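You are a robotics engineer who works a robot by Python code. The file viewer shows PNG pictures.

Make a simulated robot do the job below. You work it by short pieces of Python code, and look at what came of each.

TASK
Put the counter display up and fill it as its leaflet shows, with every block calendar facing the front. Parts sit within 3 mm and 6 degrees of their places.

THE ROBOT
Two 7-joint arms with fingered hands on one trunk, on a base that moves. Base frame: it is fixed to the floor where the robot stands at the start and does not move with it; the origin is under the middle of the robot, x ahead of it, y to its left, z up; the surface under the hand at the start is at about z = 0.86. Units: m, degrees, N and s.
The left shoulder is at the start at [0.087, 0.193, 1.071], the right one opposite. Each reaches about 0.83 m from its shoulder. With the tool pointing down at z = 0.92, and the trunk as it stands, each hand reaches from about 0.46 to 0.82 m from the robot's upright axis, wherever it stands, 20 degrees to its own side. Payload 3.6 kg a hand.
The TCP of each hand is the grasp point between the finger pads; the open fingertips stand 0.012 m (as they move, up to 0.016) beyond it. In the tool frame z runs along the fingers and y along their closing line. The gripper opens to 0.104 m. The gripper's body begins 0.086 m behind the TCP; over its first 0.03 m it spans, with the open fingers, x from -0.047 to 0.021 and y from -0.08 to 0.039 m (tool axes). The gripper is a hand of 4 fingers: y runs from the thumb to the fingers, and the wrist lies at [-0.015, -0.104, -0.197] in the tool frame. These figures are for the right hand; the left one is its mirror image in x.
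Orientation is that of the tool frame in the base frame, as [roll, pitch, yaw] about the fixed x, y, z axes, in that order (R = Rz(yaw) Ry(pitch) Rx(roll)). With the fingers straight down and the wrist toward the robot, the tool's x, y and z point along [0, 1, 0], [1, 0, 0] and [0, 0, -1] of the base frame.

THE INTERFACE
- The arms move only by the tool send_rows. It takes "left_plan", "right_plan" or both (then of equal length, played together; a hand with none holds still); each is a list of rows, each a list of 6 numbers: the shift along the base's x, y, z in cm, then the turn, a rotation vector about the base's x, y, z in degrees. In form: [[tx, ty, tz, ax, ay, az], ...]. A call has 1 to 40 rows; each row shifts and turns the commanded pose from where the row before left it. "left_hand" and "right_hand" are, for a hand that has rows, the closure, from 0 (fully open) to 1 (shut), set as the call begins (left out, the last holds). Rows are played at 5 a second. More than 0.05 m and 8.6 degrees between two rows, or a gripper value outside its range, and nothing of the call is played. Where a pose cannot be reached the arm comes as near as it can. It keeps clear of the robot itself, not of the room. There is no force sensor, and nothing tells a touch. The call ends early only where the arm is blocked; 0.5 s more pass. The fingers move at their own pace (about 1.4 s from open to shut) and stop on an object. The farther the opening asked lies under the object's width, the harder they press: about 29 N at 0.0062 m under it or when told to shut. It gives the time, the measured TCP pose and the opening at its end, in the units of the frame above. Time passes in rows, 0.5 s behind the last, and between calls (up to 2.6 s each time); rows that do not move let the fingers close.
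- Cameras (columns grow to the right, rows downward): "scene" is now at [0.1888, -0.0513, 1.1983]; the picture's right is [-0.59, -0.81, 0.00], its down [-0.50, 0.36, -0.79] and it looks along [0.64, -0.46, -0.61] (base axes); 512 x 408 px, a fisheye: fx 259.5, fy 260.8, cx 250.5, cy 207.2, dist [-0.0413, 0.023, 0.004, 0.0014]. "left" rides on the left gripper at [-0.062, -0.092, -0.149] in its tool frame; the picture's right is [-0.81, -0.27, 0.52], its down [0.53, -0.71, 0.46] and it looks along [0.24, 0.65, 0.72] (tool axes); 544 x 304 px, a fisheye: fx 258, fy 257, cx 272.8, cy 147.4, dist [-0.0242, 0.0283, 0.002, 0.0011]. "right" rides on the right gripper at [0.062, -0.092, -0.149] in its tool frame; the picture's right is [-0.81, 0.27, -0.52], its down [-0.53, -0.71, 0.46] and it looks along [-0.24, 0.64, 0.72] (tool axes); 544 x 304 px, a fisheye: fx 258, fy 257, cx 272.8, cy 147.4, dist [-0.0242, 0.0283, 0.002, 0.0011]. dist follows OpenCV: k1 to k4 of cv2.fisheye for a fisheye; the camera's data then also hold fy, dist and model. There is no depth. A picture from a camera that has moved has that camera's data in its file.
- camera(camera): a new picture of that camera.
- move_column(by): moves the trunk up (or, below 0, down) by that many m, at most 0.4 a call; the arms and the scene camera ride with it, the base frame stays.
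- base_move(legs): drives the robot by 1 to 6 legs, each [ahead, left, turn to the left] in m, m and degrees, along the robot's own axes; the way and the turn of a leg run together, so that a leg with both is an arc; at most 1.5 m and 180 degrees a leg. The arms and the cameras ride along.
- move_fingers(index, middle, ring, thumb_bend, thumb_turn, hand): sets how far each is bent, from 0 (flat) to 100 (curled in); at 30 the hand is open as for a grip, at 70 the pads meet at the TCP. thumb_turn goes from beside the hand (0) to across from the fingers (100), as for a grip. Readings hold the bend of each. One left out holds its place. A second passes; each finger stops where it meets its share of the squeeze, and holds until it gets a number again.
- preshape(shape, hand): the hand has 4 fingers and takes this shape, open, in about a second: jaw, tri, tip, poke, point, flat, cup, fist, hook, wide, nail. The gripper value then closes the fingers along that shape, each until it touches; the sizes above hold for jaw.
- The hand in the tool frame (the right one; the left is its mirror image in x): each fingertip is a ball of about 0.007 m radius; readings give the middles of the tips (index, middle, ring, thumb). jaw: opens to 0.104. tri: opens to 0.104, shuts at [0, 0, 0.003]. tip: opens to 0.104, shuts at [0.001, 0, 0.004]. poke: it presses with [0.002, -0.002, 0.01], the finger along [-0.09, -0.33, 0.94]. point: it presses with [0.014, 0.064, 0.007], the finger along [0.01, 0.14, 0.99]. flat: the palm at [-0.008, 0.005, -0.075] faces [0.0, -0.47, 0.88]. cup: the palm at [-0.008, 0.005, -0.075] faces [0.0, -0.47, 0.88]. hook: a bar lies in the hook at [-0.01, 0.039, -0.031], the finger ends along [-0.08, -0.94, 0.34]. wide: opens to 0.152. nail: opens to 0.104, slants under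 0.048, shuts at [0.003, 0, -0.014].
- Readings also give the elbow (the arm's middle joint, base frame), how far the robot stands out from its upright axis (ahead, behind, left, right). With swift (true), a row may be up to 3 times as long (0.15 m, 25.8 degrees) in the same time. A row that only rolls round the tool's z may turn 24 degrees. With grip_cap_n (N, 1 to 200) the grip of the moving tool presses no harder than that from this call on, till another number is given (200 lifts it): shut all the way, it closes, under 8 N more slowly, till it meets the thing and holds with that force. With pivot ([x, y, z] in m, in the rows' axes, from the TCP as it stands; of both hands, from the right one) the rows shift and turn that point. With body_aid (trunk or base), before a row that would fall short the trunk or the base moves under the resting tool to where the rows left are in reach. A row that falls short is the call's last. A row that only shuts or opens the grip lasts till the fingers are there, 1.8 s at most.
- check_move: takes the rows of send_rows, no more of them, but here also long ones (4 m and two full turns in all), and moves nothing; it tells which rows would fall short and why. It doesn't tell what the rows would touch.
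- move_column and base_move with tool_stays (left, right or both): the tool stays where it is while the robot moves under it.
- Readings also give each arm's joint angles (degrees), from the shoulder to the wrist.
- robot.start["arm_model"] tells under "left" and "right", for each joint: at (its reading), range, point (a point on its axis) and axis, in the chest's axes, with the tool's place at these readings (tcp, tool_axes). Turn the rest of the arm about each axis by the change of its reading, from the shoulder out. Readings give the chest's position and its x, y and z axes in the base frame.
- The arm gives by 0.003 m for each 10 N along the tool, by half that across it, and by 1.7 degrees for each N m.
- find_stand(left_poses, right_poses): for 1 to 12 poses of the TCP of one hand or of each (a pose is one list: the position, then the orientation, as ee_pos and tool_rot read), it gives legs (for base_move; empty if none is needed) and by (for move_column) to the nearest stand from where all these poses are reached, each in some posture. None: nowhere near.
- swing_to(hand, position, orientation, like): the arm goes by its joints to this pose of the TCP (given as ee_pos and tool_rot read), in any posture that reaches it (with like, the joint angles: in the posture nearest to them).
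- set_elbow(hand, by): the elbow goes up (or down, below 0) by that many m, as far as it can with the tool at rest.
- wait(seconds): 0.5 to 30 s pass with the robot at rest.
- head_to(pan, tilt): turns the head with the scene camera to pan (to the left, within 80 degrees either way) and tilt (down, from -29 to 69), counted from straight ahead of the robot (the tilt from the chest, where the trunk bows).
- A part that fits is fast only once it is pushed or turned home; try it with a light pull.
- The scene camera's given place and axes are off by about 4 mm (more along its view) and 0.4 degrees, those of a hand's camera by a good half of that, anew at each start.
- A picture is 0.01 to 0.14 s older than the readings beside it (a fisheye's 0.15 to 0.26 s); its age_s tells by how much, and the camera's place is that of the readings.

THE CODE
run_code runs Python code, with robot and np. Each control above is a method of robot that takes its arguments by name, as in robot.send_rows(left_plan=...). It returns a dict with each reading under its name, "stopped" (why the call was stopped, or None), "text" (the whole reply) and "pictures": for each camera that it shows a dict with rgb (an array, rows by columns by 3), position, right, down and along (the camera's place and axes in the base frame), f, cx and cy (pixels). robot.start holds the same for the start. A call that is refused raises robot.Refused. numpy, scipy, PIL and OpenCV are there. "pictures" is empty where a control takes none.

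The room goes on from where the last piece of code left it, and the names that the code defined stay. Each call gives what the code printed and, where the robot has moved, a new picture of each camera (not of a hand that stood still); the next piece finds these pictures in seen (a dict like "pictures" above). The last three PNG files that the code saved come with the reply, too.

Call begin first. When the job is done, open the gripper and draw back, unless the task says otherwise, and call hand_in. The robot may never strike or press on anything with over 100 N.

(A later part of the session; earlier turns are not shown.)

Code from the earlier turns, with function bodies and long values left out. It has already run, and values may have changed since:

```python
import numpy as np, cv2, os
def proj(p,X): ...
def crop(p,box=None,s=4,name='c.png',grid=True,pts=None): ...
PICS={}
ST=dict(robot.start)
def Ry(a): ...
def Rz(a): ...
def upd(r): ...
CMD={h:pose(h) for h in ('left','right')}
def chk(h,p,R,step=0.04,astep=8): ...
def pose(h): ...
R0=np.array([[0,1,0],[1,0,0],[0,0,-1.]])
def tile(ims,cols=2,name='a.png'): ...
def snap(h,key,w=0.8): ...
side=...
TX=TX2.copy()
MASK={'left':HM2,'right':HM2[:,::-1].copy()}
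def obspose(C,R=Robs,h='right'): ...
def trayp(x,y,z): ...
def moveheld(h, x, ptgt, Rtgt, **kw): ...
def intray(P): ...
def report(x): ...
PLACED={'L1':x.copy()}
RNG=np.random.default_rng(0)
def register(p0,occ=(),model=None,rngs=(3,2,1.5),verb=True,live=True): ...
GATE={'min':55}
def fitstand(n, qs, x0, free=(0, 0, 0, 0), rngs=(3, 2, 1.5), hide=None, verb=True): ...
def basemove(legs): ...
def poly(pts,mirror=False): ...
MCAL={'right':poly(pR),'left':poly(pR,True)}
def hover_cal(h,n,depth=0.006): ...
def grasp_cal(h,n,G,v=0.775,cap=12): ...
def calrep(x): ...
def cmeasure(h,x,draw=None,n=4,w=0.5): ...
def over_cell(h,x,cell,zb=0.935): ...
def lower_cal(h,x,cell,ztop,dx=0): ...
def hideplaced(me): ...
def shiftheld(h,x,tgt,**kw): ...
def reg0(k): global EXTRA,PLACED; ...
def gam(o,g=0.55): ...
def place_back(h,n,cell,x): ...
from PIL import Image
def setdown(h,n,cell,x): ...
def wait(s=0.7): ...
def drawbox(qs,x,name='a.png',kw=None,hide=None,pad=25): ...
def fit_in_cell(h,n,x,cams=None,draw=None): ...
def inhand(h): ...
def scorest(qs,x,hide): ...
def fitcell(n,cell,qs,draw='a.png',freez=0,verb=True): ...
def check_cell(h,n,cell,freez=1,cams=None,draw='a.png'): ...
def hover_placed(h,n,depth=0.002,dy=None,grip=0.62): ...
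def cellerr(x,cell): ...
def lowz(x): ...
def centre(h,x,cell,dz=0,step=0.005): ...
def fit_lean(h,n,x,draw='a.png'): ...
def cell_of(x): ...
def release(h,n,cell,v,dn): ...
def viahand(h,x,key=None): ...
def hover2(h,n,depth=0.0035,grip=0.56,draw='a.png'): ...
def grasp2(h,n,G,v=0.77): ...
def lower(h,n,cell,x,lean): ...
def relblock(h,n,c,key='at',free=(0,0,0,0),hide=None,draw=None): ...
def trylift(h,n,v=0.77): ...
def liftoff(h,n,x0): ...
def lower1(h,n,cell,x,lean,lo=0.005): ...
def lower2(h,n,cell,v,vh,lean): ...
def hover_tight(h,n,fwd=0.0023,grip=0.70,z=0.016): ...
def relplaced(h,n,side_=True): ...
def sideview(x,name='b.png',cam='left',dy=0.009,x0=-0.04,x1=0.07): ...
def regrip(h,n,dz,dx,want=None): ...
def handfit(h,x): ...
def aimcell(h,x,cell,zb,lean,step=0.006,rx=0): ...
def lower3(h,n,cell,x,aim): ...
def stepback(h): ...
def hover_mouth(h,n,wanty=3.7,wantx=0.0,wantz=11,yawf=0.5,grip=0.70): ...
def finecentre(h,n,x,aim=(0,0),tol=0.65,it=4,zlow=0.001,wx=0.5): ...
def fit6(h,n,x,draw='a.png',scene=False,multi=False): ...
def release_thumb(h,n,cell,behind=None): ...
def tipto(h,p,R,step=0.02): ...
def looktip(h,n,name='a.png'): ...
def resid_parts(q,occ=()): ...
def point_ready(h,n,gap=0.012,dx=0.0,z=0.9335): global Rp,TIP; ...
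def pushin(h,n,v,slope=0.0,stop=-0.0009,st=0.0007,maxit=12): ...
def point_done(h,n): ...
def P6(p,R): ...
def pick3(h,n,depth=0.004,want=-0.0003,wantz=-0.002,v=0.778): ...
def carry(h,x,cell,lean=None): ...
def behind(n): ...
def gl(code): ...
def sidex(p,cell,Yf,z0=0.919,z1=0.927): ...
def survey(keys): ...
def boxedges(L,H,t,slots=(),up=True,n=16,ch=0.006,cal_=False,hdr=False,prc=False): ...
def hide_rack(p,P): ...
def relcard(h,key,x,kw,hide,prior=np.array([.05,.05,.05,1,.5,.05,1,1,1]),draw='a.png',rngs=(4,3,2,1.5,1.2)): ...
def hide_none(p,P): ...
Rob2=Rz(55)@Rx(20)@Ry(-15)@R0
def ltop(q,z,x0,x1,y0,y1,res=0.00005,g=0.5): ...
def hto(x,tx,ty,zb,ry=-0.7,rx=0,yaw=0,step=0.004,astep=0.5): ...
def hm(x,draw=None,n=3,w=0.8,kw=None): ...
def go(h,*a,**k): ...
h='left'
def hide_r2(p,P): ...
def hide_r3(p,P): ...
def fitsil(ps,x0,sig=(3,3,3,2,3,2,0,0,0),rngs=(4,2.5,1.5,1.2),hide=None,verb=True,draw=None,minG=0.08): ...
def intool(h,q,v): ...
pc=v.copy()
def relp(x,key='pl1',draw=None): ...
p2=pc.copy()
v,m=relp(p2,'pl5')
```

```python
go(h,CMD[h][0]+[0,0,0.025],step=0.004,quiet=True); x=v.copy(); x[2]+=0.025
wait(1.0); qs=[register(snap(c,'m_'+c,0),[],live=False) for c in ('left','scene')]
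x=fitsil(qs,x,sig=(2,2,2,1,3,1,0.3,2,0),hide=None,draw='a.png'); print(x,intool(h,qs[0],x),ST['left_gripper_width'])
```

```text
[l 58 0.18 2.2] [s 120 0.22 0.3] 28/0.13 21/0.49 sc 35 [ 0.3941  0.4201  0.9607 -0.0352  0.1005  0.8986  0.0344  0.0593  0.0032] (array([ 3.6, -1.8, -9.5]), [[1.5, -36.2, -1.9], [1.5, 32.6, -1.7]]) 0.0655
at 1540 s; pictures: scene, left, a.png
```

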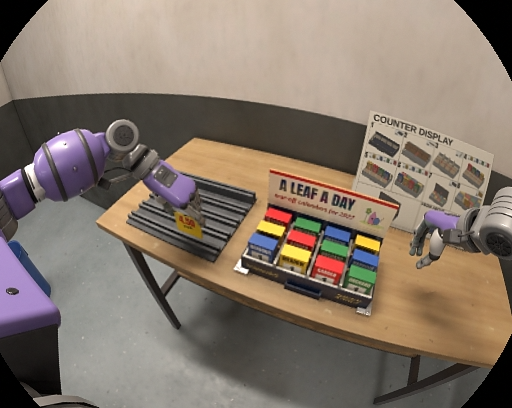

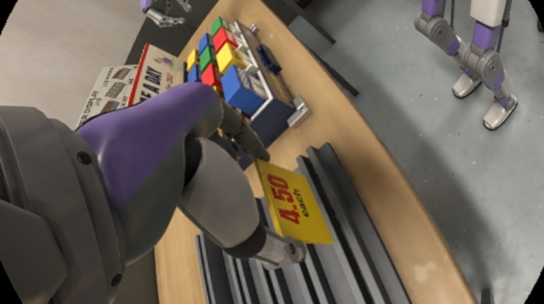

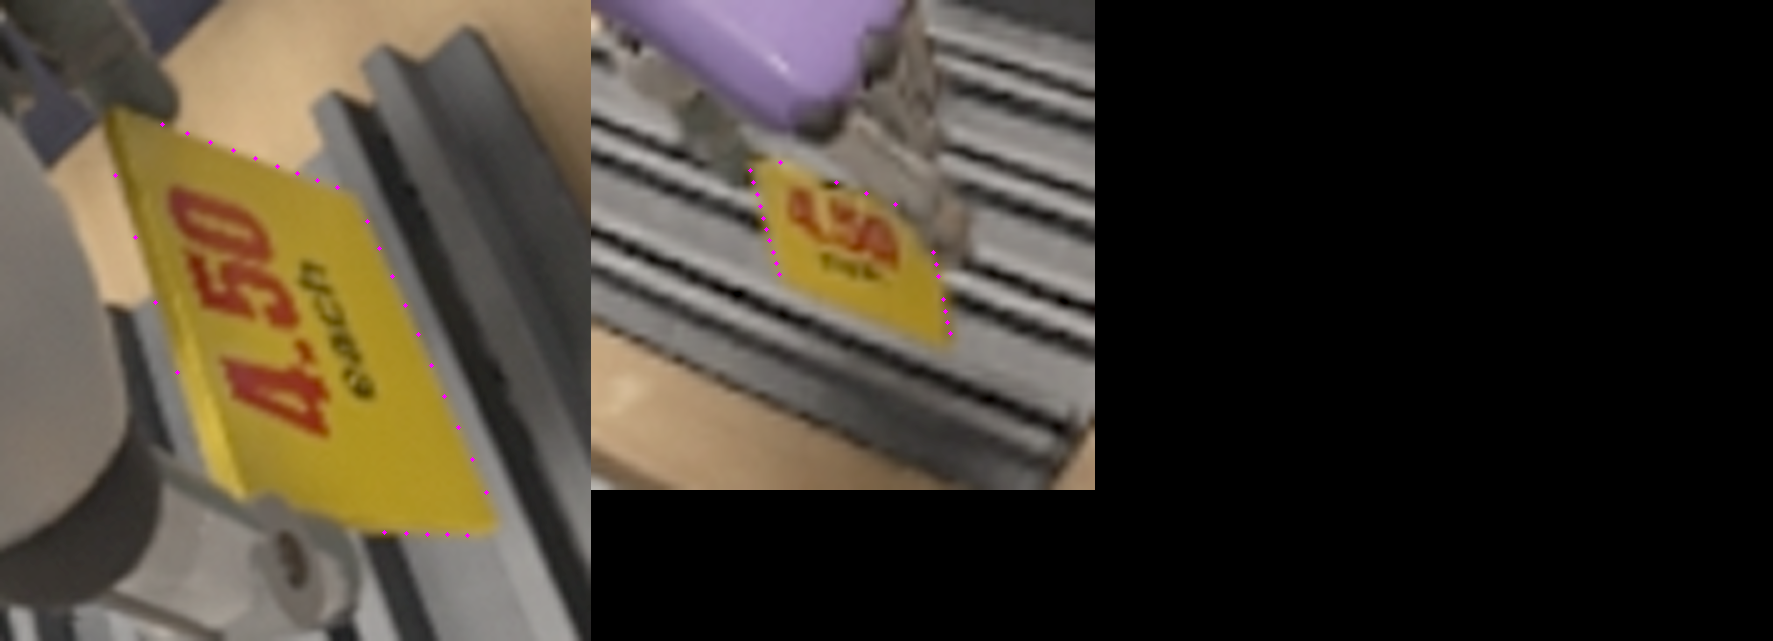

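```python
Pobs=obspose([0.376,-0.17,1.08],Rob2); t_=chk('right',Pobs,Rob2); print(Pobs,t_[:100]); assert t_.startswith('every')
go('right',Pobs+[0,-0.01,0.04],Rob2,quiet=True); go('right',Pobs)
x[6:]=[0.0348,0.0597,0.0032]
x=shiftheld(h,x,[0.378,x[1],0.985],step=0.01)
x=moveheld(h,x,trayp(-0.078,0,0.985),Rz(TX[2]),step=0.015,astep=1,quiet=True)
x=shiftheld(h,x,x[:3]+[0,0,-0.02],step=0.006)
upd(robot.head_to(pan=8,tilt=50))
def pm_(x,draw='a.png',w=0.8,sig=(2,2,2,1,2,1,0,0,0),cams=('left','right','scene'),zmin=0.0,rngs=(4,2.5,1.5,1.2)):
    wait(w); qs=[register(snap(c,'m_'+c,0),[x],verb=False) for c in cams]
    hide=lambda p,P: (P[:,2]<zmin)|((p['cam']!='left')&(P[:,2]>x[2]-0.022))
    best=None
    for i in range(4):
        x0=x.copy()
        if i: x0[:3]+=RNG.normal(size=3)*0.0012
        v=fitsil(qs,x0,sig=sig,hide=hide,verb=False,rngs=rngs)
        if best is None or GATE['sil']>best[0]: best=(GATE['sil'],v)
    v=fitsil(qs,best[1],sig=sig,hide=hide,draw=draw,rngs=(1.5,1.2)); report(v); print('    ',intool(h,qs[0],v),np.round((pose(h)[0]-CMD[h][0])*1000,1)); return v
x=pm_(x)
```

```text
[ 0.4634 -0.0756  0.9475] every row is in reach
right fingertips at the last pose, as now bent (base frame): [[0.289, -0.371, 
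right at [ 0.4628 -0.0754  0.9506] err mm [-0.6  0.2  3.1] deg [-0.2  0.2  0.1] w 0.0139 t 1542.6
26/0.15 13/0.39 24/0.29 sc 47 bottom [-76.4 -35.8 904.4] [-76.9  33.8 904.4] top [-76.6 -35.8 964.1] [-77.1  33.8 964.1] ang [ 0.   -0.13  0.42] dims [34.8 59.7  3.2]
     (array([ 4.1, -1. , -8.2]), [[1.9, -35.8, -0.7], [2.1, 33.8, -0.3]]) [-1.8  0.8 -0.9]
at 1551 s; pictures: scene, right, left, a.png
```

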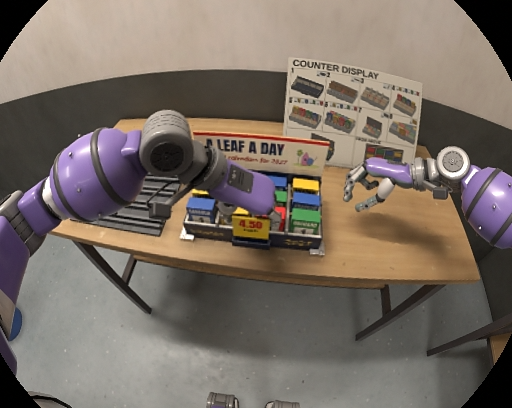

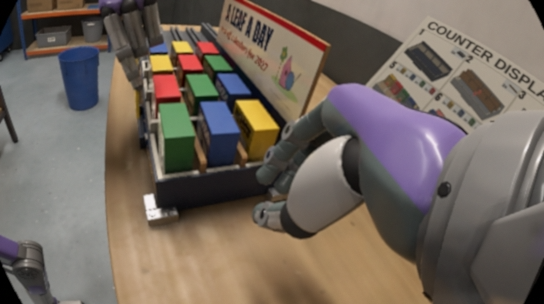

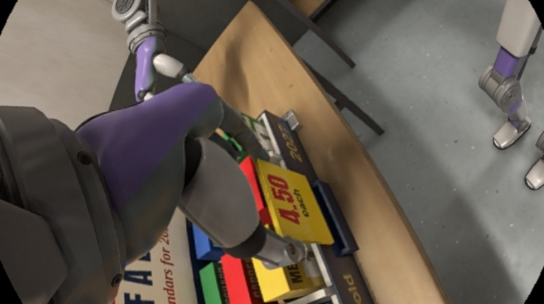

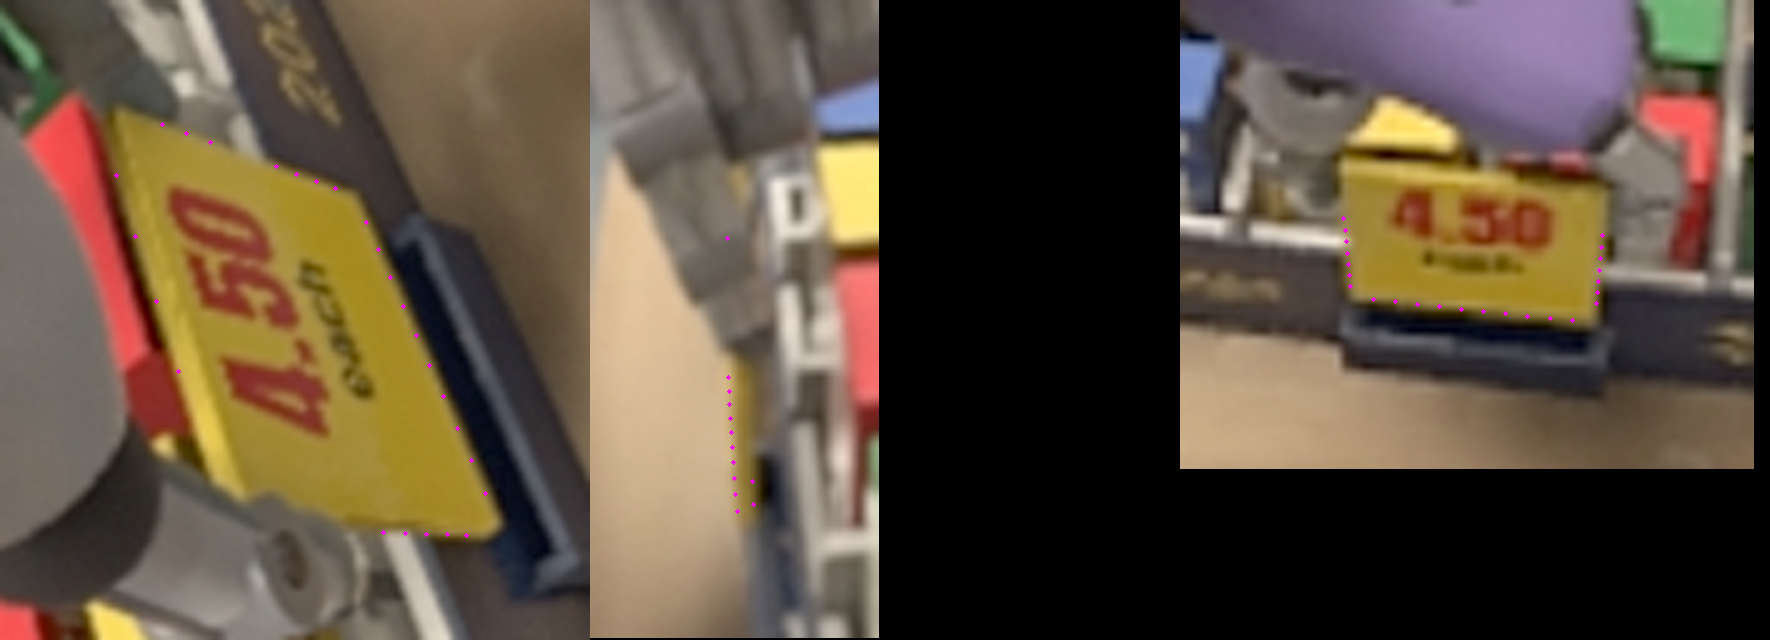

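```python
qr=register('m_right',[x],verb=False); qsn=register('m_scene',[x],verb=False)
ims=[gam(side(qr,0.1359-0.04,0.34,0.45,0.87,1.03,res=0.0002),0.6),gam(crop(PICS['m_scene'],(200,150,310,255),s=7.6,name=None,grid=False),0.7)]
tile(ims,cols=2,name='a.png')
pm,Rm=pose(h); print(np.round(intray(np.array(ST['left_fingertips'])@Rm.T+pm)*1000,1))
```

```text
[[ -74.8  -42.   955. ]
 [ -81.7    1.7 1008.3]
 [ -67.9    4.3 1019.2]
 [ -76.7   41.2  956.7]]
at 1551 s; pictures: a.png
```

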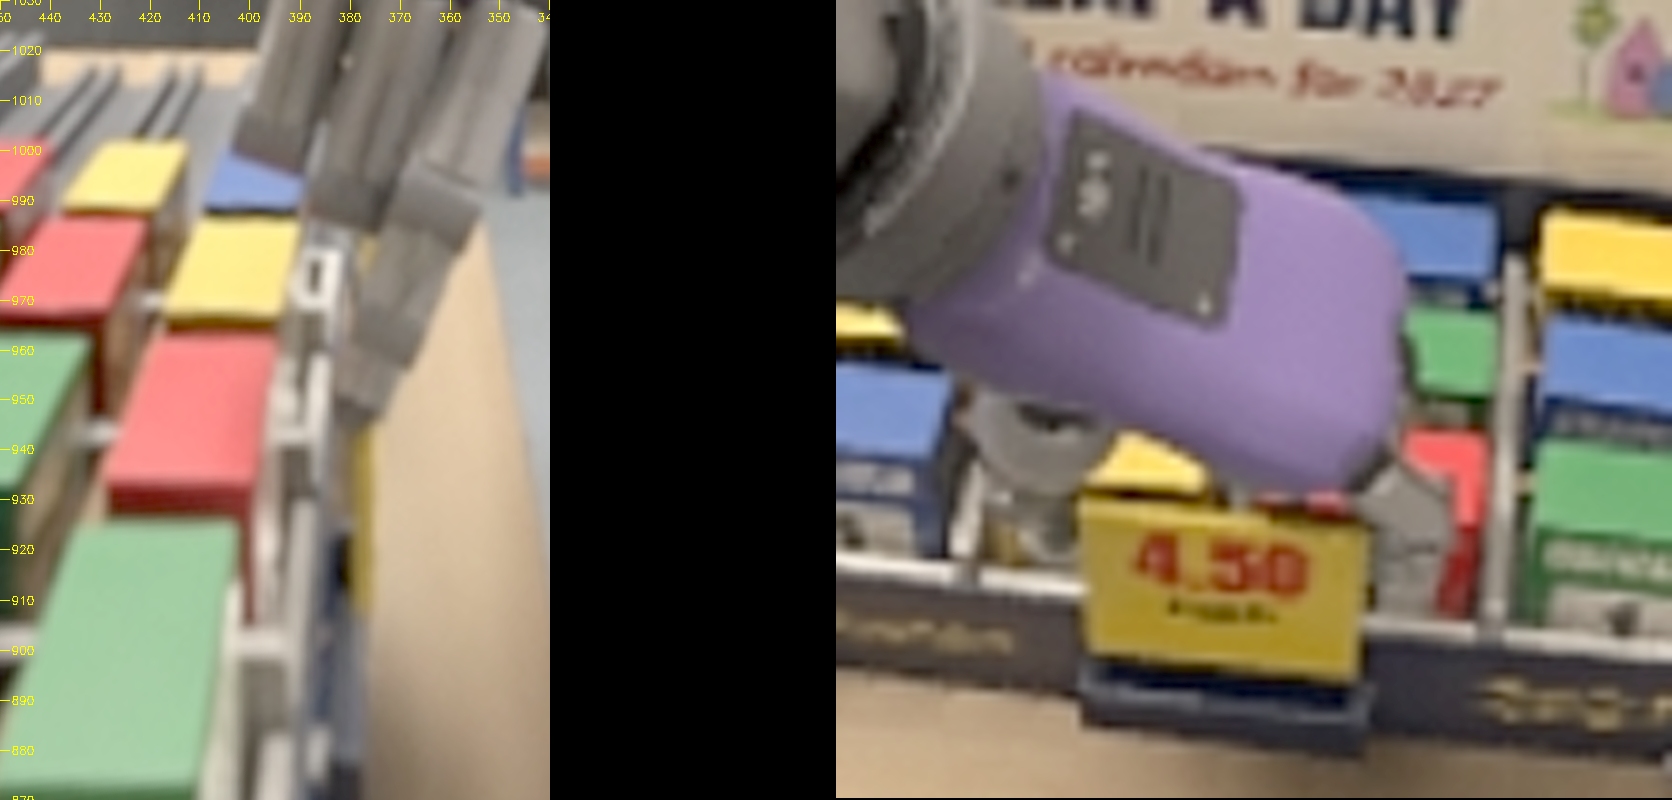

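```python
x=hto(x,-0.0725,0.0,0.892,ry=-2,step=0.003,astep=0.7); x=pm_(x,draw=None)
x=hto(x,-0.0708,0.0,0.885,ry=-2,step=0.002,astep=0.5); x=pm_(x)
```

```text
26/0.12 10/0.54 22/0.30 sc 43 bottom [-72.5 -34.3 892.3] [-72.4  35.3 892.5] top [-74.2 -34.4 952. ] [-74.2  35.2 952.1] ang [ 0.12 -1.7  -0.06] dims [34.8 59.7  3.2]
     (array([ 3.9, -1.3, -8.6]), [[1.8, -36.1, -1.0], [1.9, 33.5, -0.7]]) [-2.7  0.7  0. ]
28/0.32 11/1.06 22/0.71 sc 30 bottom [-71.4 -33.5 886.7] [-73.7  36.  890.1] top [-75.2 -36.5 946.2] [-77.5  32.9 949.6] ang [ 2.79 -3.77  1.77] dims [34.8 59.7  3.2]
     (array([  1.9,   0.8, -12.7]), [[-0.9, -34.3, -7.1], [0.8, 35.1, -2.8]]) [-2.2  1.2  0.2]
at 1555 s; pictures: scene, left, a.png
```

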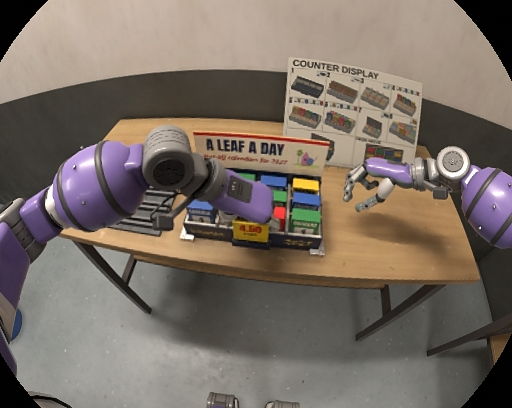

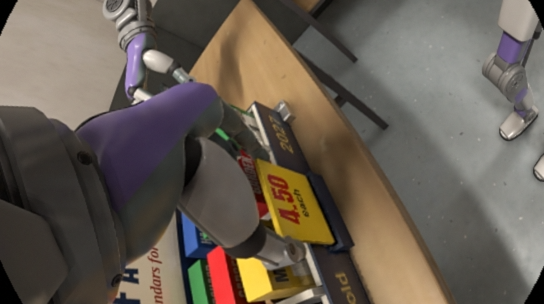

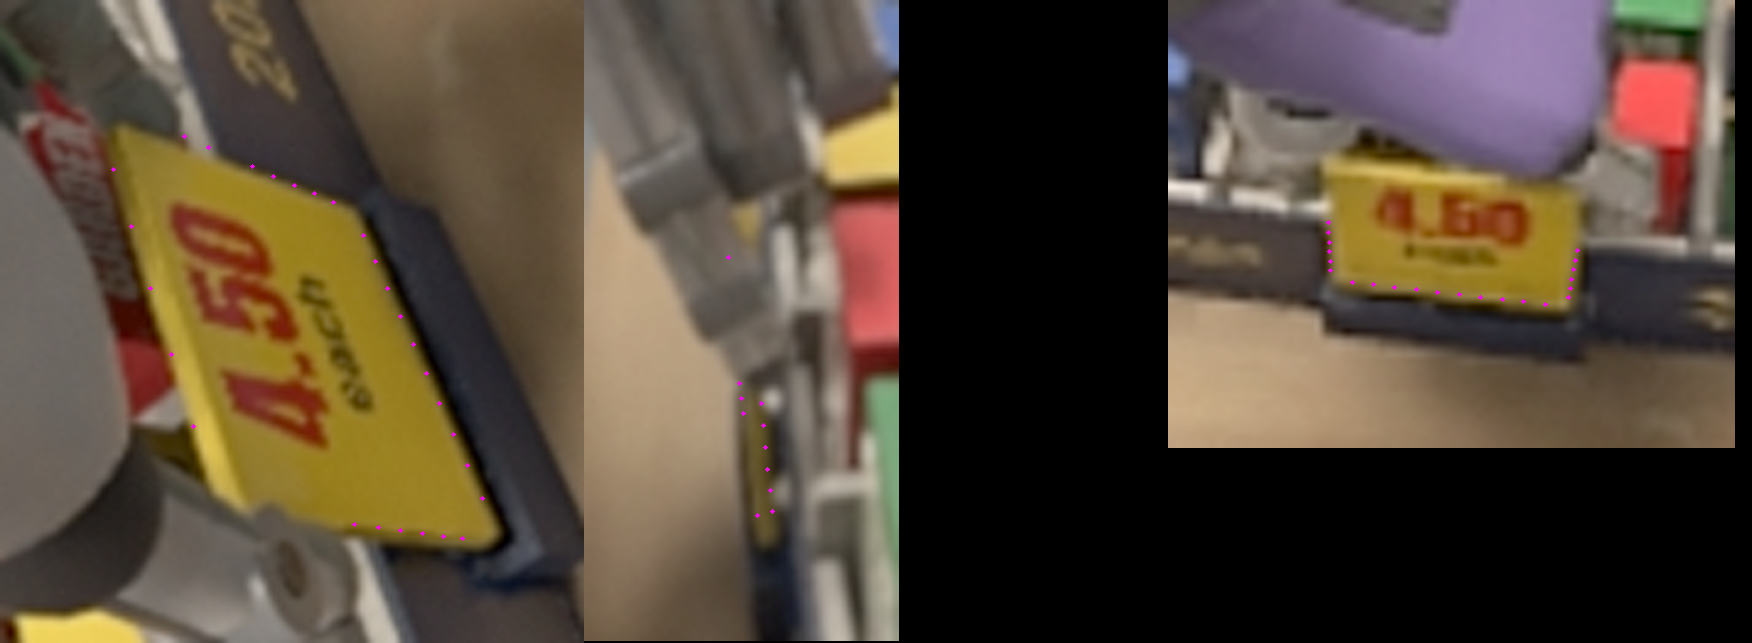

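```python
def yel(q):
    r=q['rgb'].astype(float); y=np.clip((np.minimum(r[...,0],r[...,1]*1.15)-r[...,2])*1.6-45,0,255)
    o={k:v for k,v in q.items() if k not in ('lin','L','_lin')}; o['rgb']=np.repeat((255*(y/255)**(1/2.2))[...,None],3,2).astype(np.uint8); return o
print([k for k in PICS['m_left']])
xg=np.r_[trayp(-0.0708,0,0.885)+Rz(TX[2])@Ry(-2)@[0,0,x[7]],0,-2,TX[2],x[6:]]
qs=[register('m_'+c,[xg],verb=False) for c in ('left','right','scene')]
ys_=[yel(q) for q in qs]
hide_=lambda p,P: ((p['cam']!='left')&(P[:,2]>xg[2]-0.022))
v=fitsil(ys_,xg,sig=(2,2,2,0.7,1,0.7,0,0,0),hide=hide_,draw='a.png',rngs=(2.5,1.5,1.2),minG=0.2); report(v); print(intool(h,qs[0],v))
```

```text
['position', 'right', 'down', 'along', 'f', 'cx', 'cy', 'fy', 'dist', 'model', 'age_s', 'rgb', 'W', 'cam', 'tool', 'chest', 'head', 'cmd', '_lin']
28/0.23 12/0.99 22/0.22 sc 40 bottom [-71.  -34.2 885.3] [-71.5  35.4 886.2] top [-73.2 -35.  945. ] [-73.7  34.6 945.8] ang [ 0.73 -2.11  0.35] dims [34.8 59.7  3.2]
(array([ 3.9, -0.8, -9.4]), [[1.4, -35.7, -2.4], [2.1, 33.9, -1.1]])
at 1555 s; pictures: a.png
```

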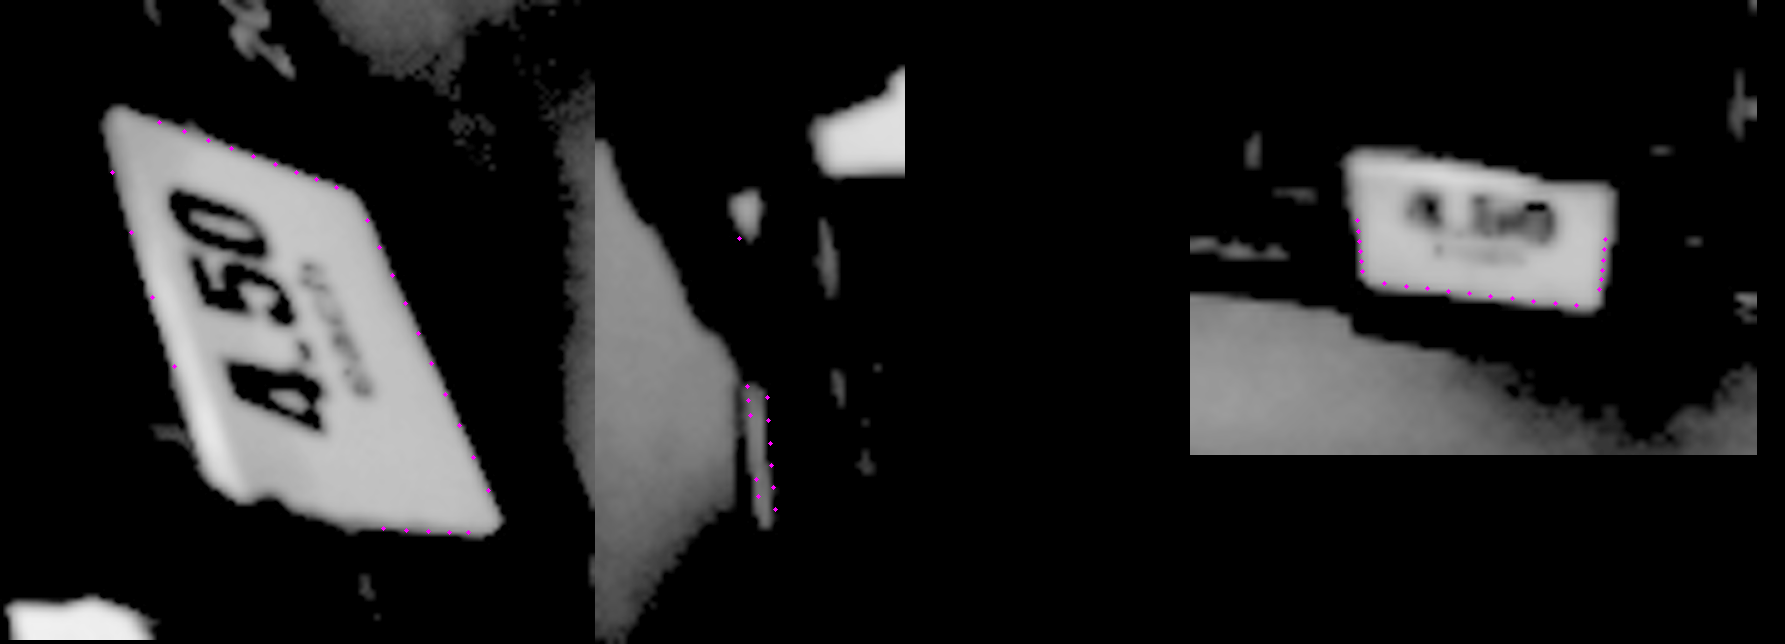

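```python
def pm_(x,draw='a.png',w=0.8,sig=(2,2,2,0.6,1,0.6,0,0,0),cams=('left','right','scene'),zmin=0.0):
    wait(w); qs=[register(snap(c,'m_'+c,0),[x],verb=False) for c in cams]; ys_=[yel(q) for q in qs]
    hide=lambda p,P: (P[:,2]<zmin)|((p['cam']!='left')&(P[:,2]>x[2]-0.022))
    v=fitsil(ys_,x,sig=sig,hide=hide,rngs=(3,2,1.5,1.2),minG=0.2); report(v); print('    ',intool(h,qs[0],v),np.round((pose(h)[0]-CMD[h][0])*1000,1))
    ims=[]
    for q in qs:
        u=proj(q,trayp(-0.0707,0,0.893)[None])[0]; r_={'left':58,'right':36,'scene':30}[q['cam']]
        ims.append(gam(crop(q,(u[0]-r_,u[1]-r_,u[0]+r_,u[1]+r_),s=320/r_,name=None,grid=False),0.55))
    if draw: tile(ims,cols=3,name=draw)
    return v
x=v.copy(); x[3]=0.3
x=shiftheld(h,x,x[:3]+[0.0014,-0.0005,-0.003],step=0.001); x=pm_(x)
```

```text
27/0.12 16/0.44 22/0.16 sc 49 bottom [-69.8 -34.9 882.9] [-70.   34.7 883.6] top [-71.7 -35.5 942.6] [-71.9  34.1 943.2] ang [ 0.57 -1.82  0.15] dims [34.8 59.7  3.2]
     (array([ 4.1, -0.8, -9. ]), [[1.6, -35.6, -1.8], [2.2, 33.9, -0.8]]) [-2.7 -0.1 -0.8]
at 1557 s; pictures: scene, left, a.png
```

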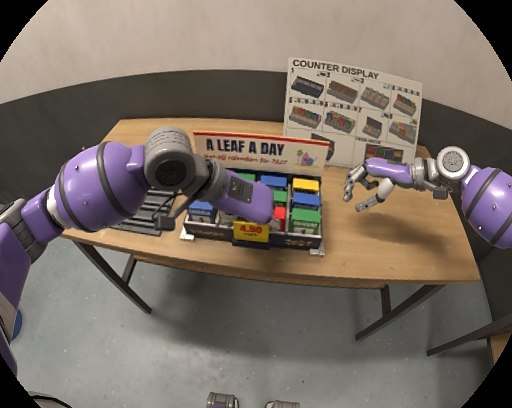

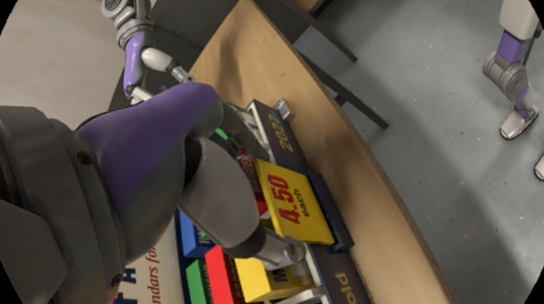

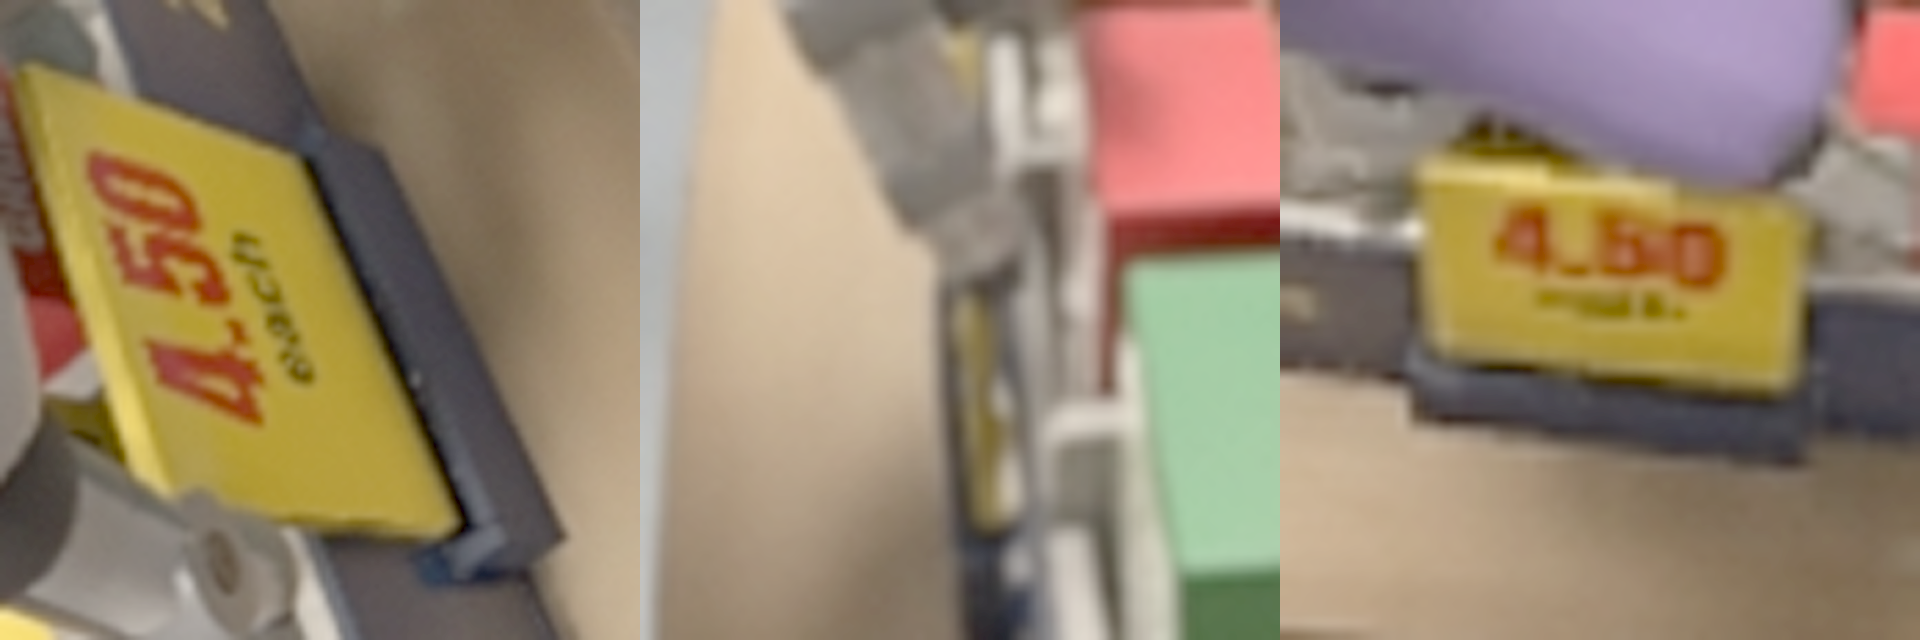

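```python
x=shiftheld(h,x,x[:3]+[0,0,-0.006],step=0.001); x=pm_(x,zmin=0.884)
```

```text
17/0.22 4/0.62 10/0.26 sc 20 bottom [-69.1 -35.5 877.2] [-70.7  34.1 877.9] top [-70.5 -36.1 936.9] [-72.1  33.5 937.6] ang [ 0.61 -1.37  1.33] dims [34.8 59.7  3.2]
     (array([ 3.9, -0.1, -9.4]), [[0.7, -35.0, -2.5], [2.7, 34.5, -1.0]]) [-0.4  0.3 -0.7]
at 1560 s; pictures: scene, left, a.png
```

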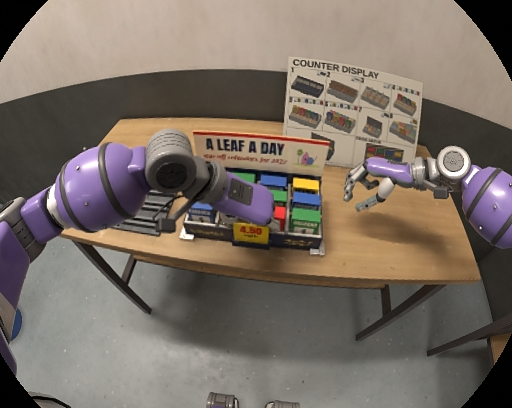

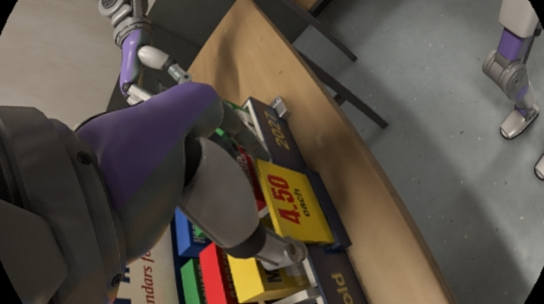

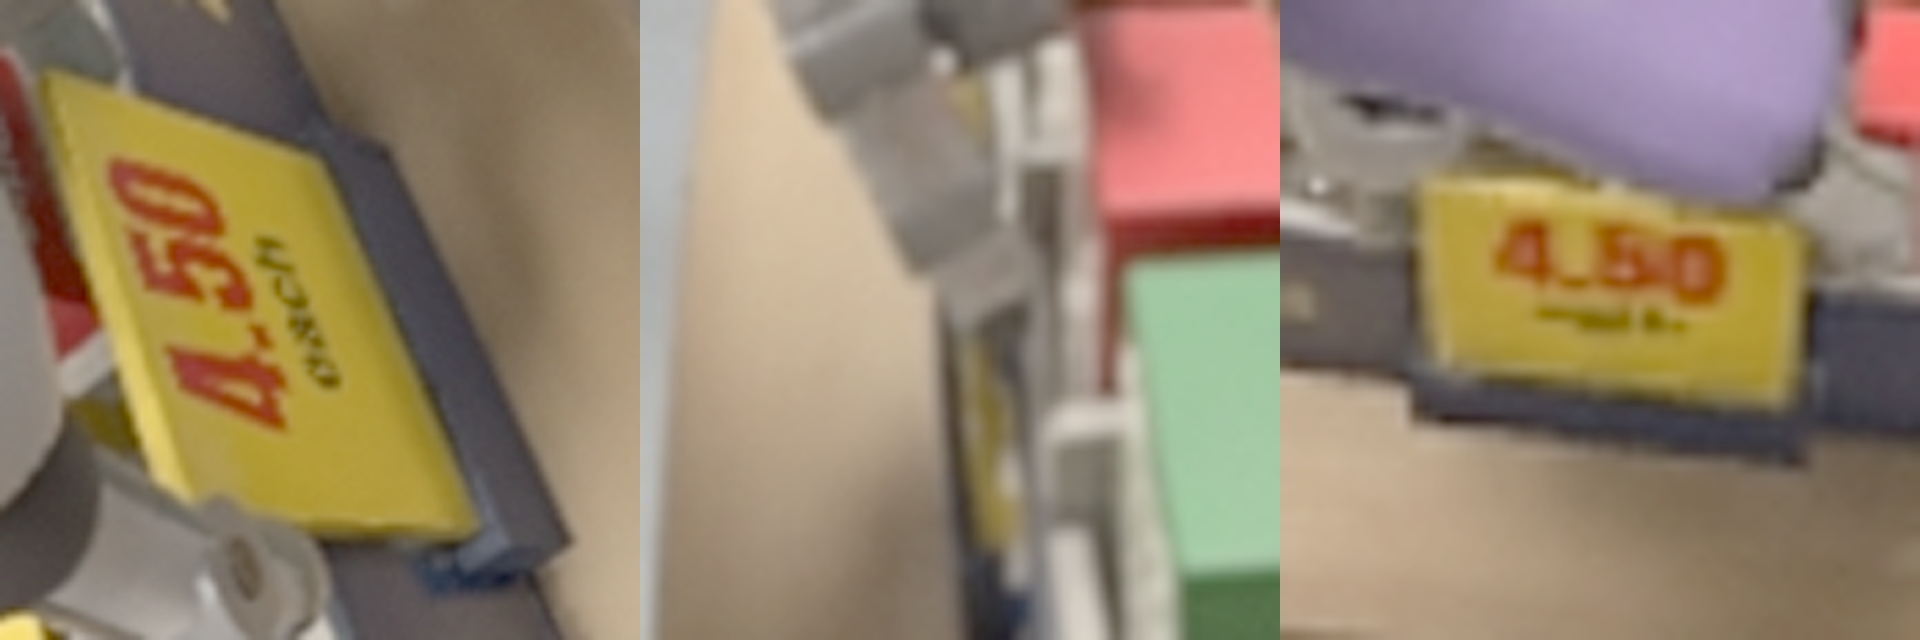

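```python
x[5]=TX[2]+0.2
x=shiftheld(h,x,x[:3]+[-0.0007,0,-0.007],step=0.001); x=pm_(x,zmin=0.884)
qr=register('m_right',[x],verb=False)
Image.fromarray(gam(side(qr,0.1359-0.04,0.34,0.45,0.87,1.0,res=0.00016),0.6)).save('b.png')
```

```text
12/0.15 6/0.75 9/0.08 sc 21 bottom [-70.3 -35.1 870.2] [-70.1  34.5 871.1] top [-72.2 -35.9 929.8] [-72.1  33.7 930.7] ang [ 0.72 -1.88 -0.11] dims [34.8 59.7  3.2]
     (array([ 4.4, -0.3, -7.9]), [[2.1, -35.2, -0.8], [2.3, 34.3, 0.4]]) [-2.7  0.6  1.1]
at 1562 s; pictures: scene, left, a.png, b.png
```

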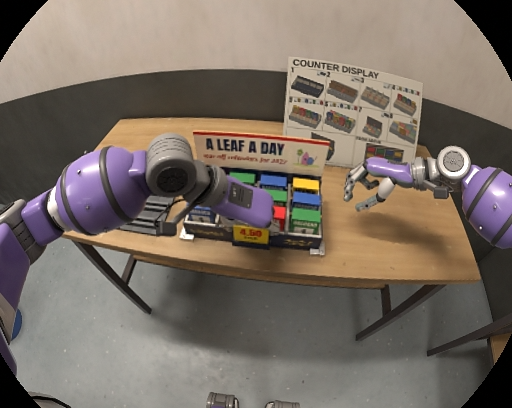

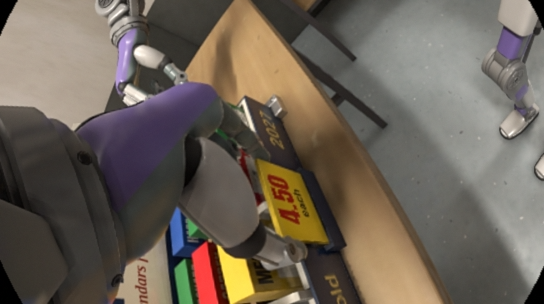

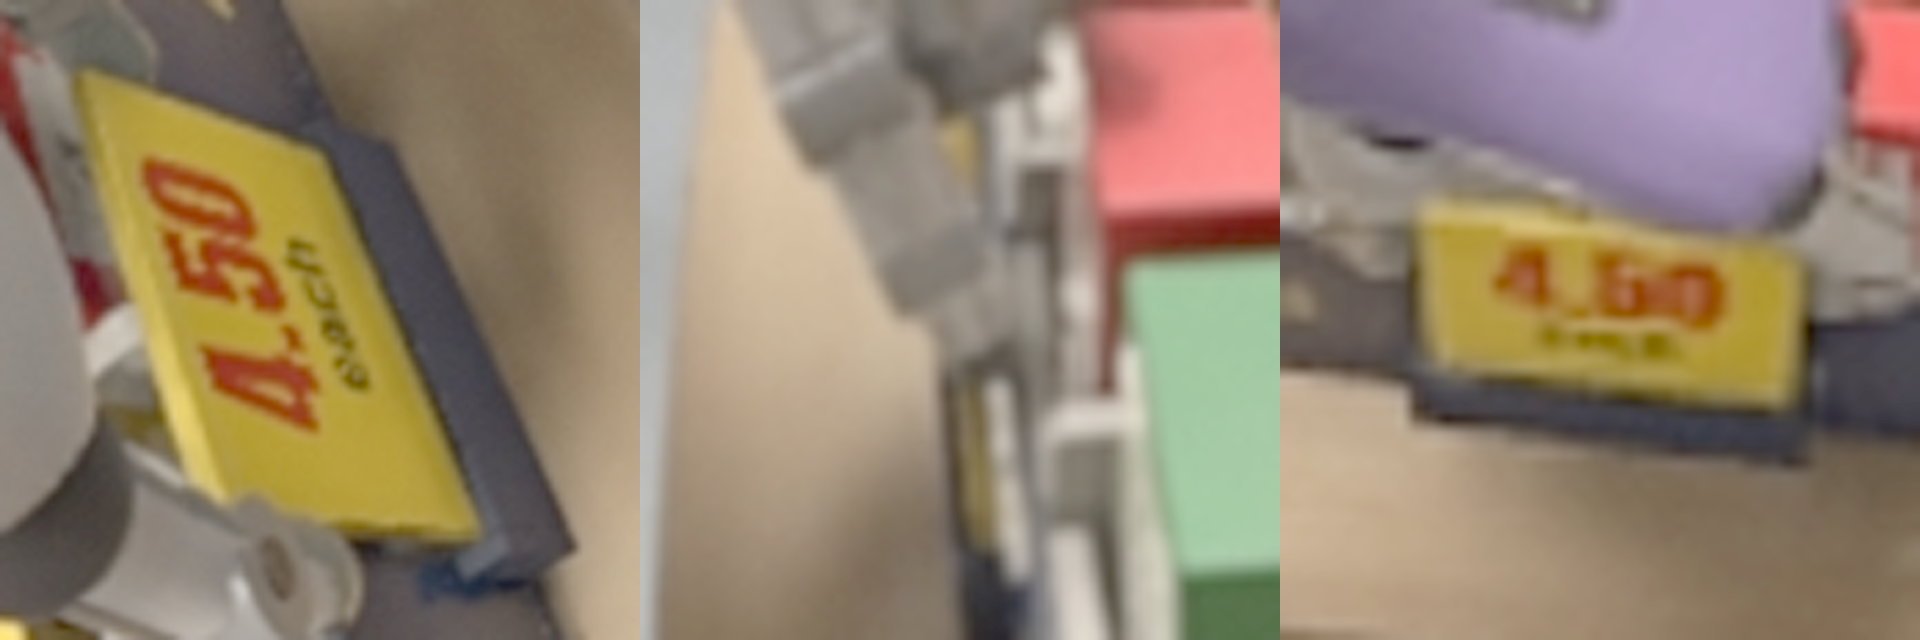

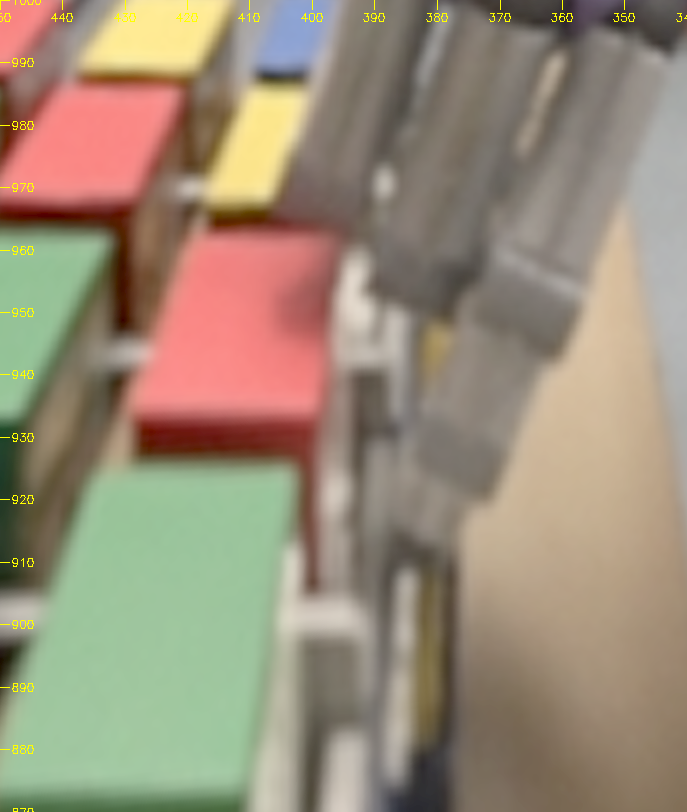

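```python
go(h,grip=0.22,cap=200,extra=4,quiet=True)
go(h,CMD[h][0]+[-0.006,0,0.03],step=0.005,quiet=True)
go(h,CMD[h][0]+[-0.008,0.03,0.03],step=0.015,quiet=True)
x[2]=0.923
wait(0.8); qs=[register(snap(c,'m_'+c,0),[x],verb=False) for c in ('left','right','scene')]; ys_=[yel(q) for q in qs]
v=fitsil(qs,x,sig=(2,1,4,0.5,3,1,0,0,0),hide=lambda p,P:P[:,2]<0.884,rngs=(4,3,2,1.5,1.2),draw='a.png'); report(v)
```

```text
19/0.18 16/0.12 19/0.36 sc 40 bottom [-70.  -35.2 863. ] [-69.6  34.3 863.1] top [-70.9 -35.4 922.7] [-70.5  34.2 922.8] ang [ 0.15 -0.82 -0.33] dims [34.8 59.7  3.2]
at 1568 s; pictures: scene, left, a.png
```

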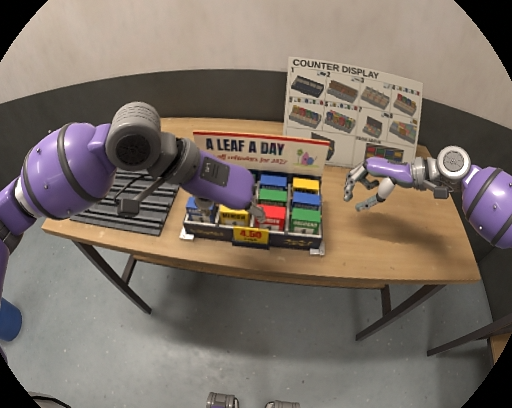

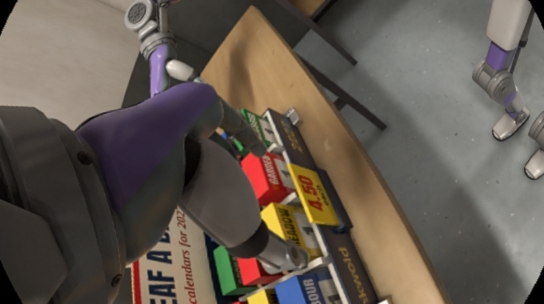

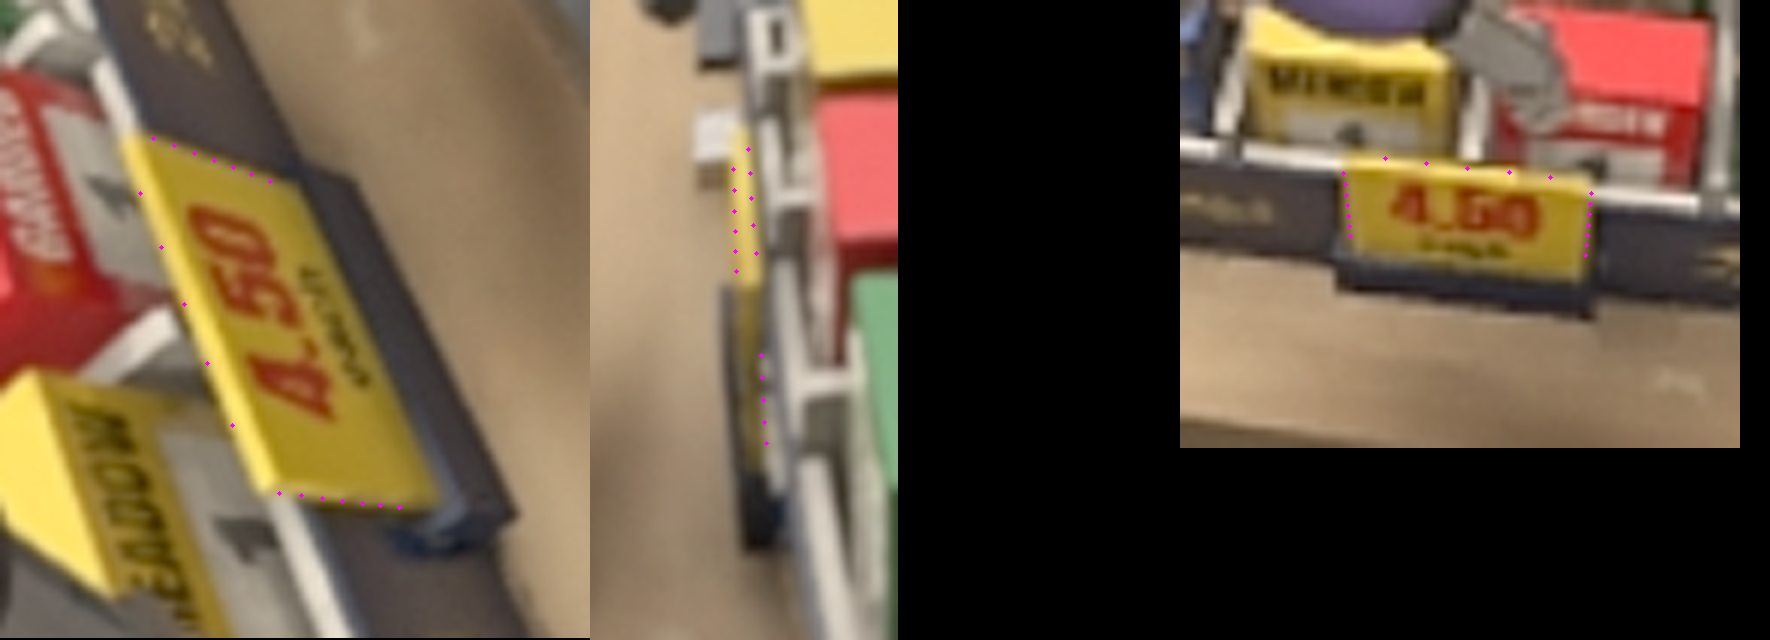

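```python
PRC=v.copy(); PLACED['PRC']=PRC
go(h,[0.38,0.33,1.06],R0,grip=0.7,quiet=True); upd(robot.preshape(shape='tri',hand=h)); go(h,grip=0.7,extra=3,quiet=True); MASK['left']=MCAL['left']
keys=[]
for i,P_ in enumerate([[0.42,0.30,1.07],[0.46,0.25,1.10]]):
    t_=chk(h,P_,R0); assert t_.startswith('every'),t_
    go(h,P_,R0,quiet=True); snap(h,'fl%d'%i,0.6); keys.append('fl%d'%i)
go(h,[0.38,0.40,1.10],R0,quiet=True)
snap('right','fr0',0); keys.append('fr0')
go('right',CMD['right'][0]+[-0.02,-0.03,0.07],quiet=True)
for i,P_ in enumerate([[0.42,-0.05,1.07],[0.46,0.02,1.10]]):
    t_=chk('right',P_,R0); assert t_.startswith('every'),t_
    go('right',P_,R0,grip=0.68,quiet=True); snap('right','fr%d'%(i+1),0.6); keys.append('fr%d'%(i+1))
go('right',[0.38,-0.15,1.10],R0,quiet=True)
upd(robot.head_to(pan=3,tilt=42)); snap('scene','fs',0.8); keys.append('fs')
qs=survey(keys)
tile([crop(PICS[k],s=1.7,name=None,grid=False) for k in keys[:5]],cols=2,name='a.png')
crop(PICS['fs'],(150,75,410,300),s=6,name='b.png',grid=False);
```

```text
[l 119 0.20 2.0] [l 128 0.27 1.9] [r 82 0.24 1.4] [r 111 0.16 0.5] [r 131 0.27 0.3] [s 109 0.31 1.6] 
R1 (0, 0) [1.5 0.1 0.4] yaw -1.9
G2 (0, 1) [0.  0.6 0.4] yaw 1.3
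B1 (0, 2) [0.4 1.7 0.2] yaw -0.6
Y3 (0, 3) [1.2 0.8 0. ] yaw -1.2
Y2 (1, 0) [-0.5 -0.1  0.6] yaw 1.3
R2 (1, 1) [0.2 1.5 0.4] yaw -1.1
G3 (1, 2) [ 0.6 -0.7  0.3] yaw 0.1
B2 (1, 3) [ 1.3 -0.3  0.1] yaw -2.7
B3 (2, 0) [0.8 1.1 0.6] yaw -0.5
Y1 (2, 1) [-0.1  0.4  0.5] yaw 0.9
R3 (2, 2) [-0.9  0.   0.4] yaw -0.2
G1 (2, 3) [-0.4  0.4  0.2] yaw -0.9
at 1589 s; pictures: scene, right, left, a.png, b.png
```

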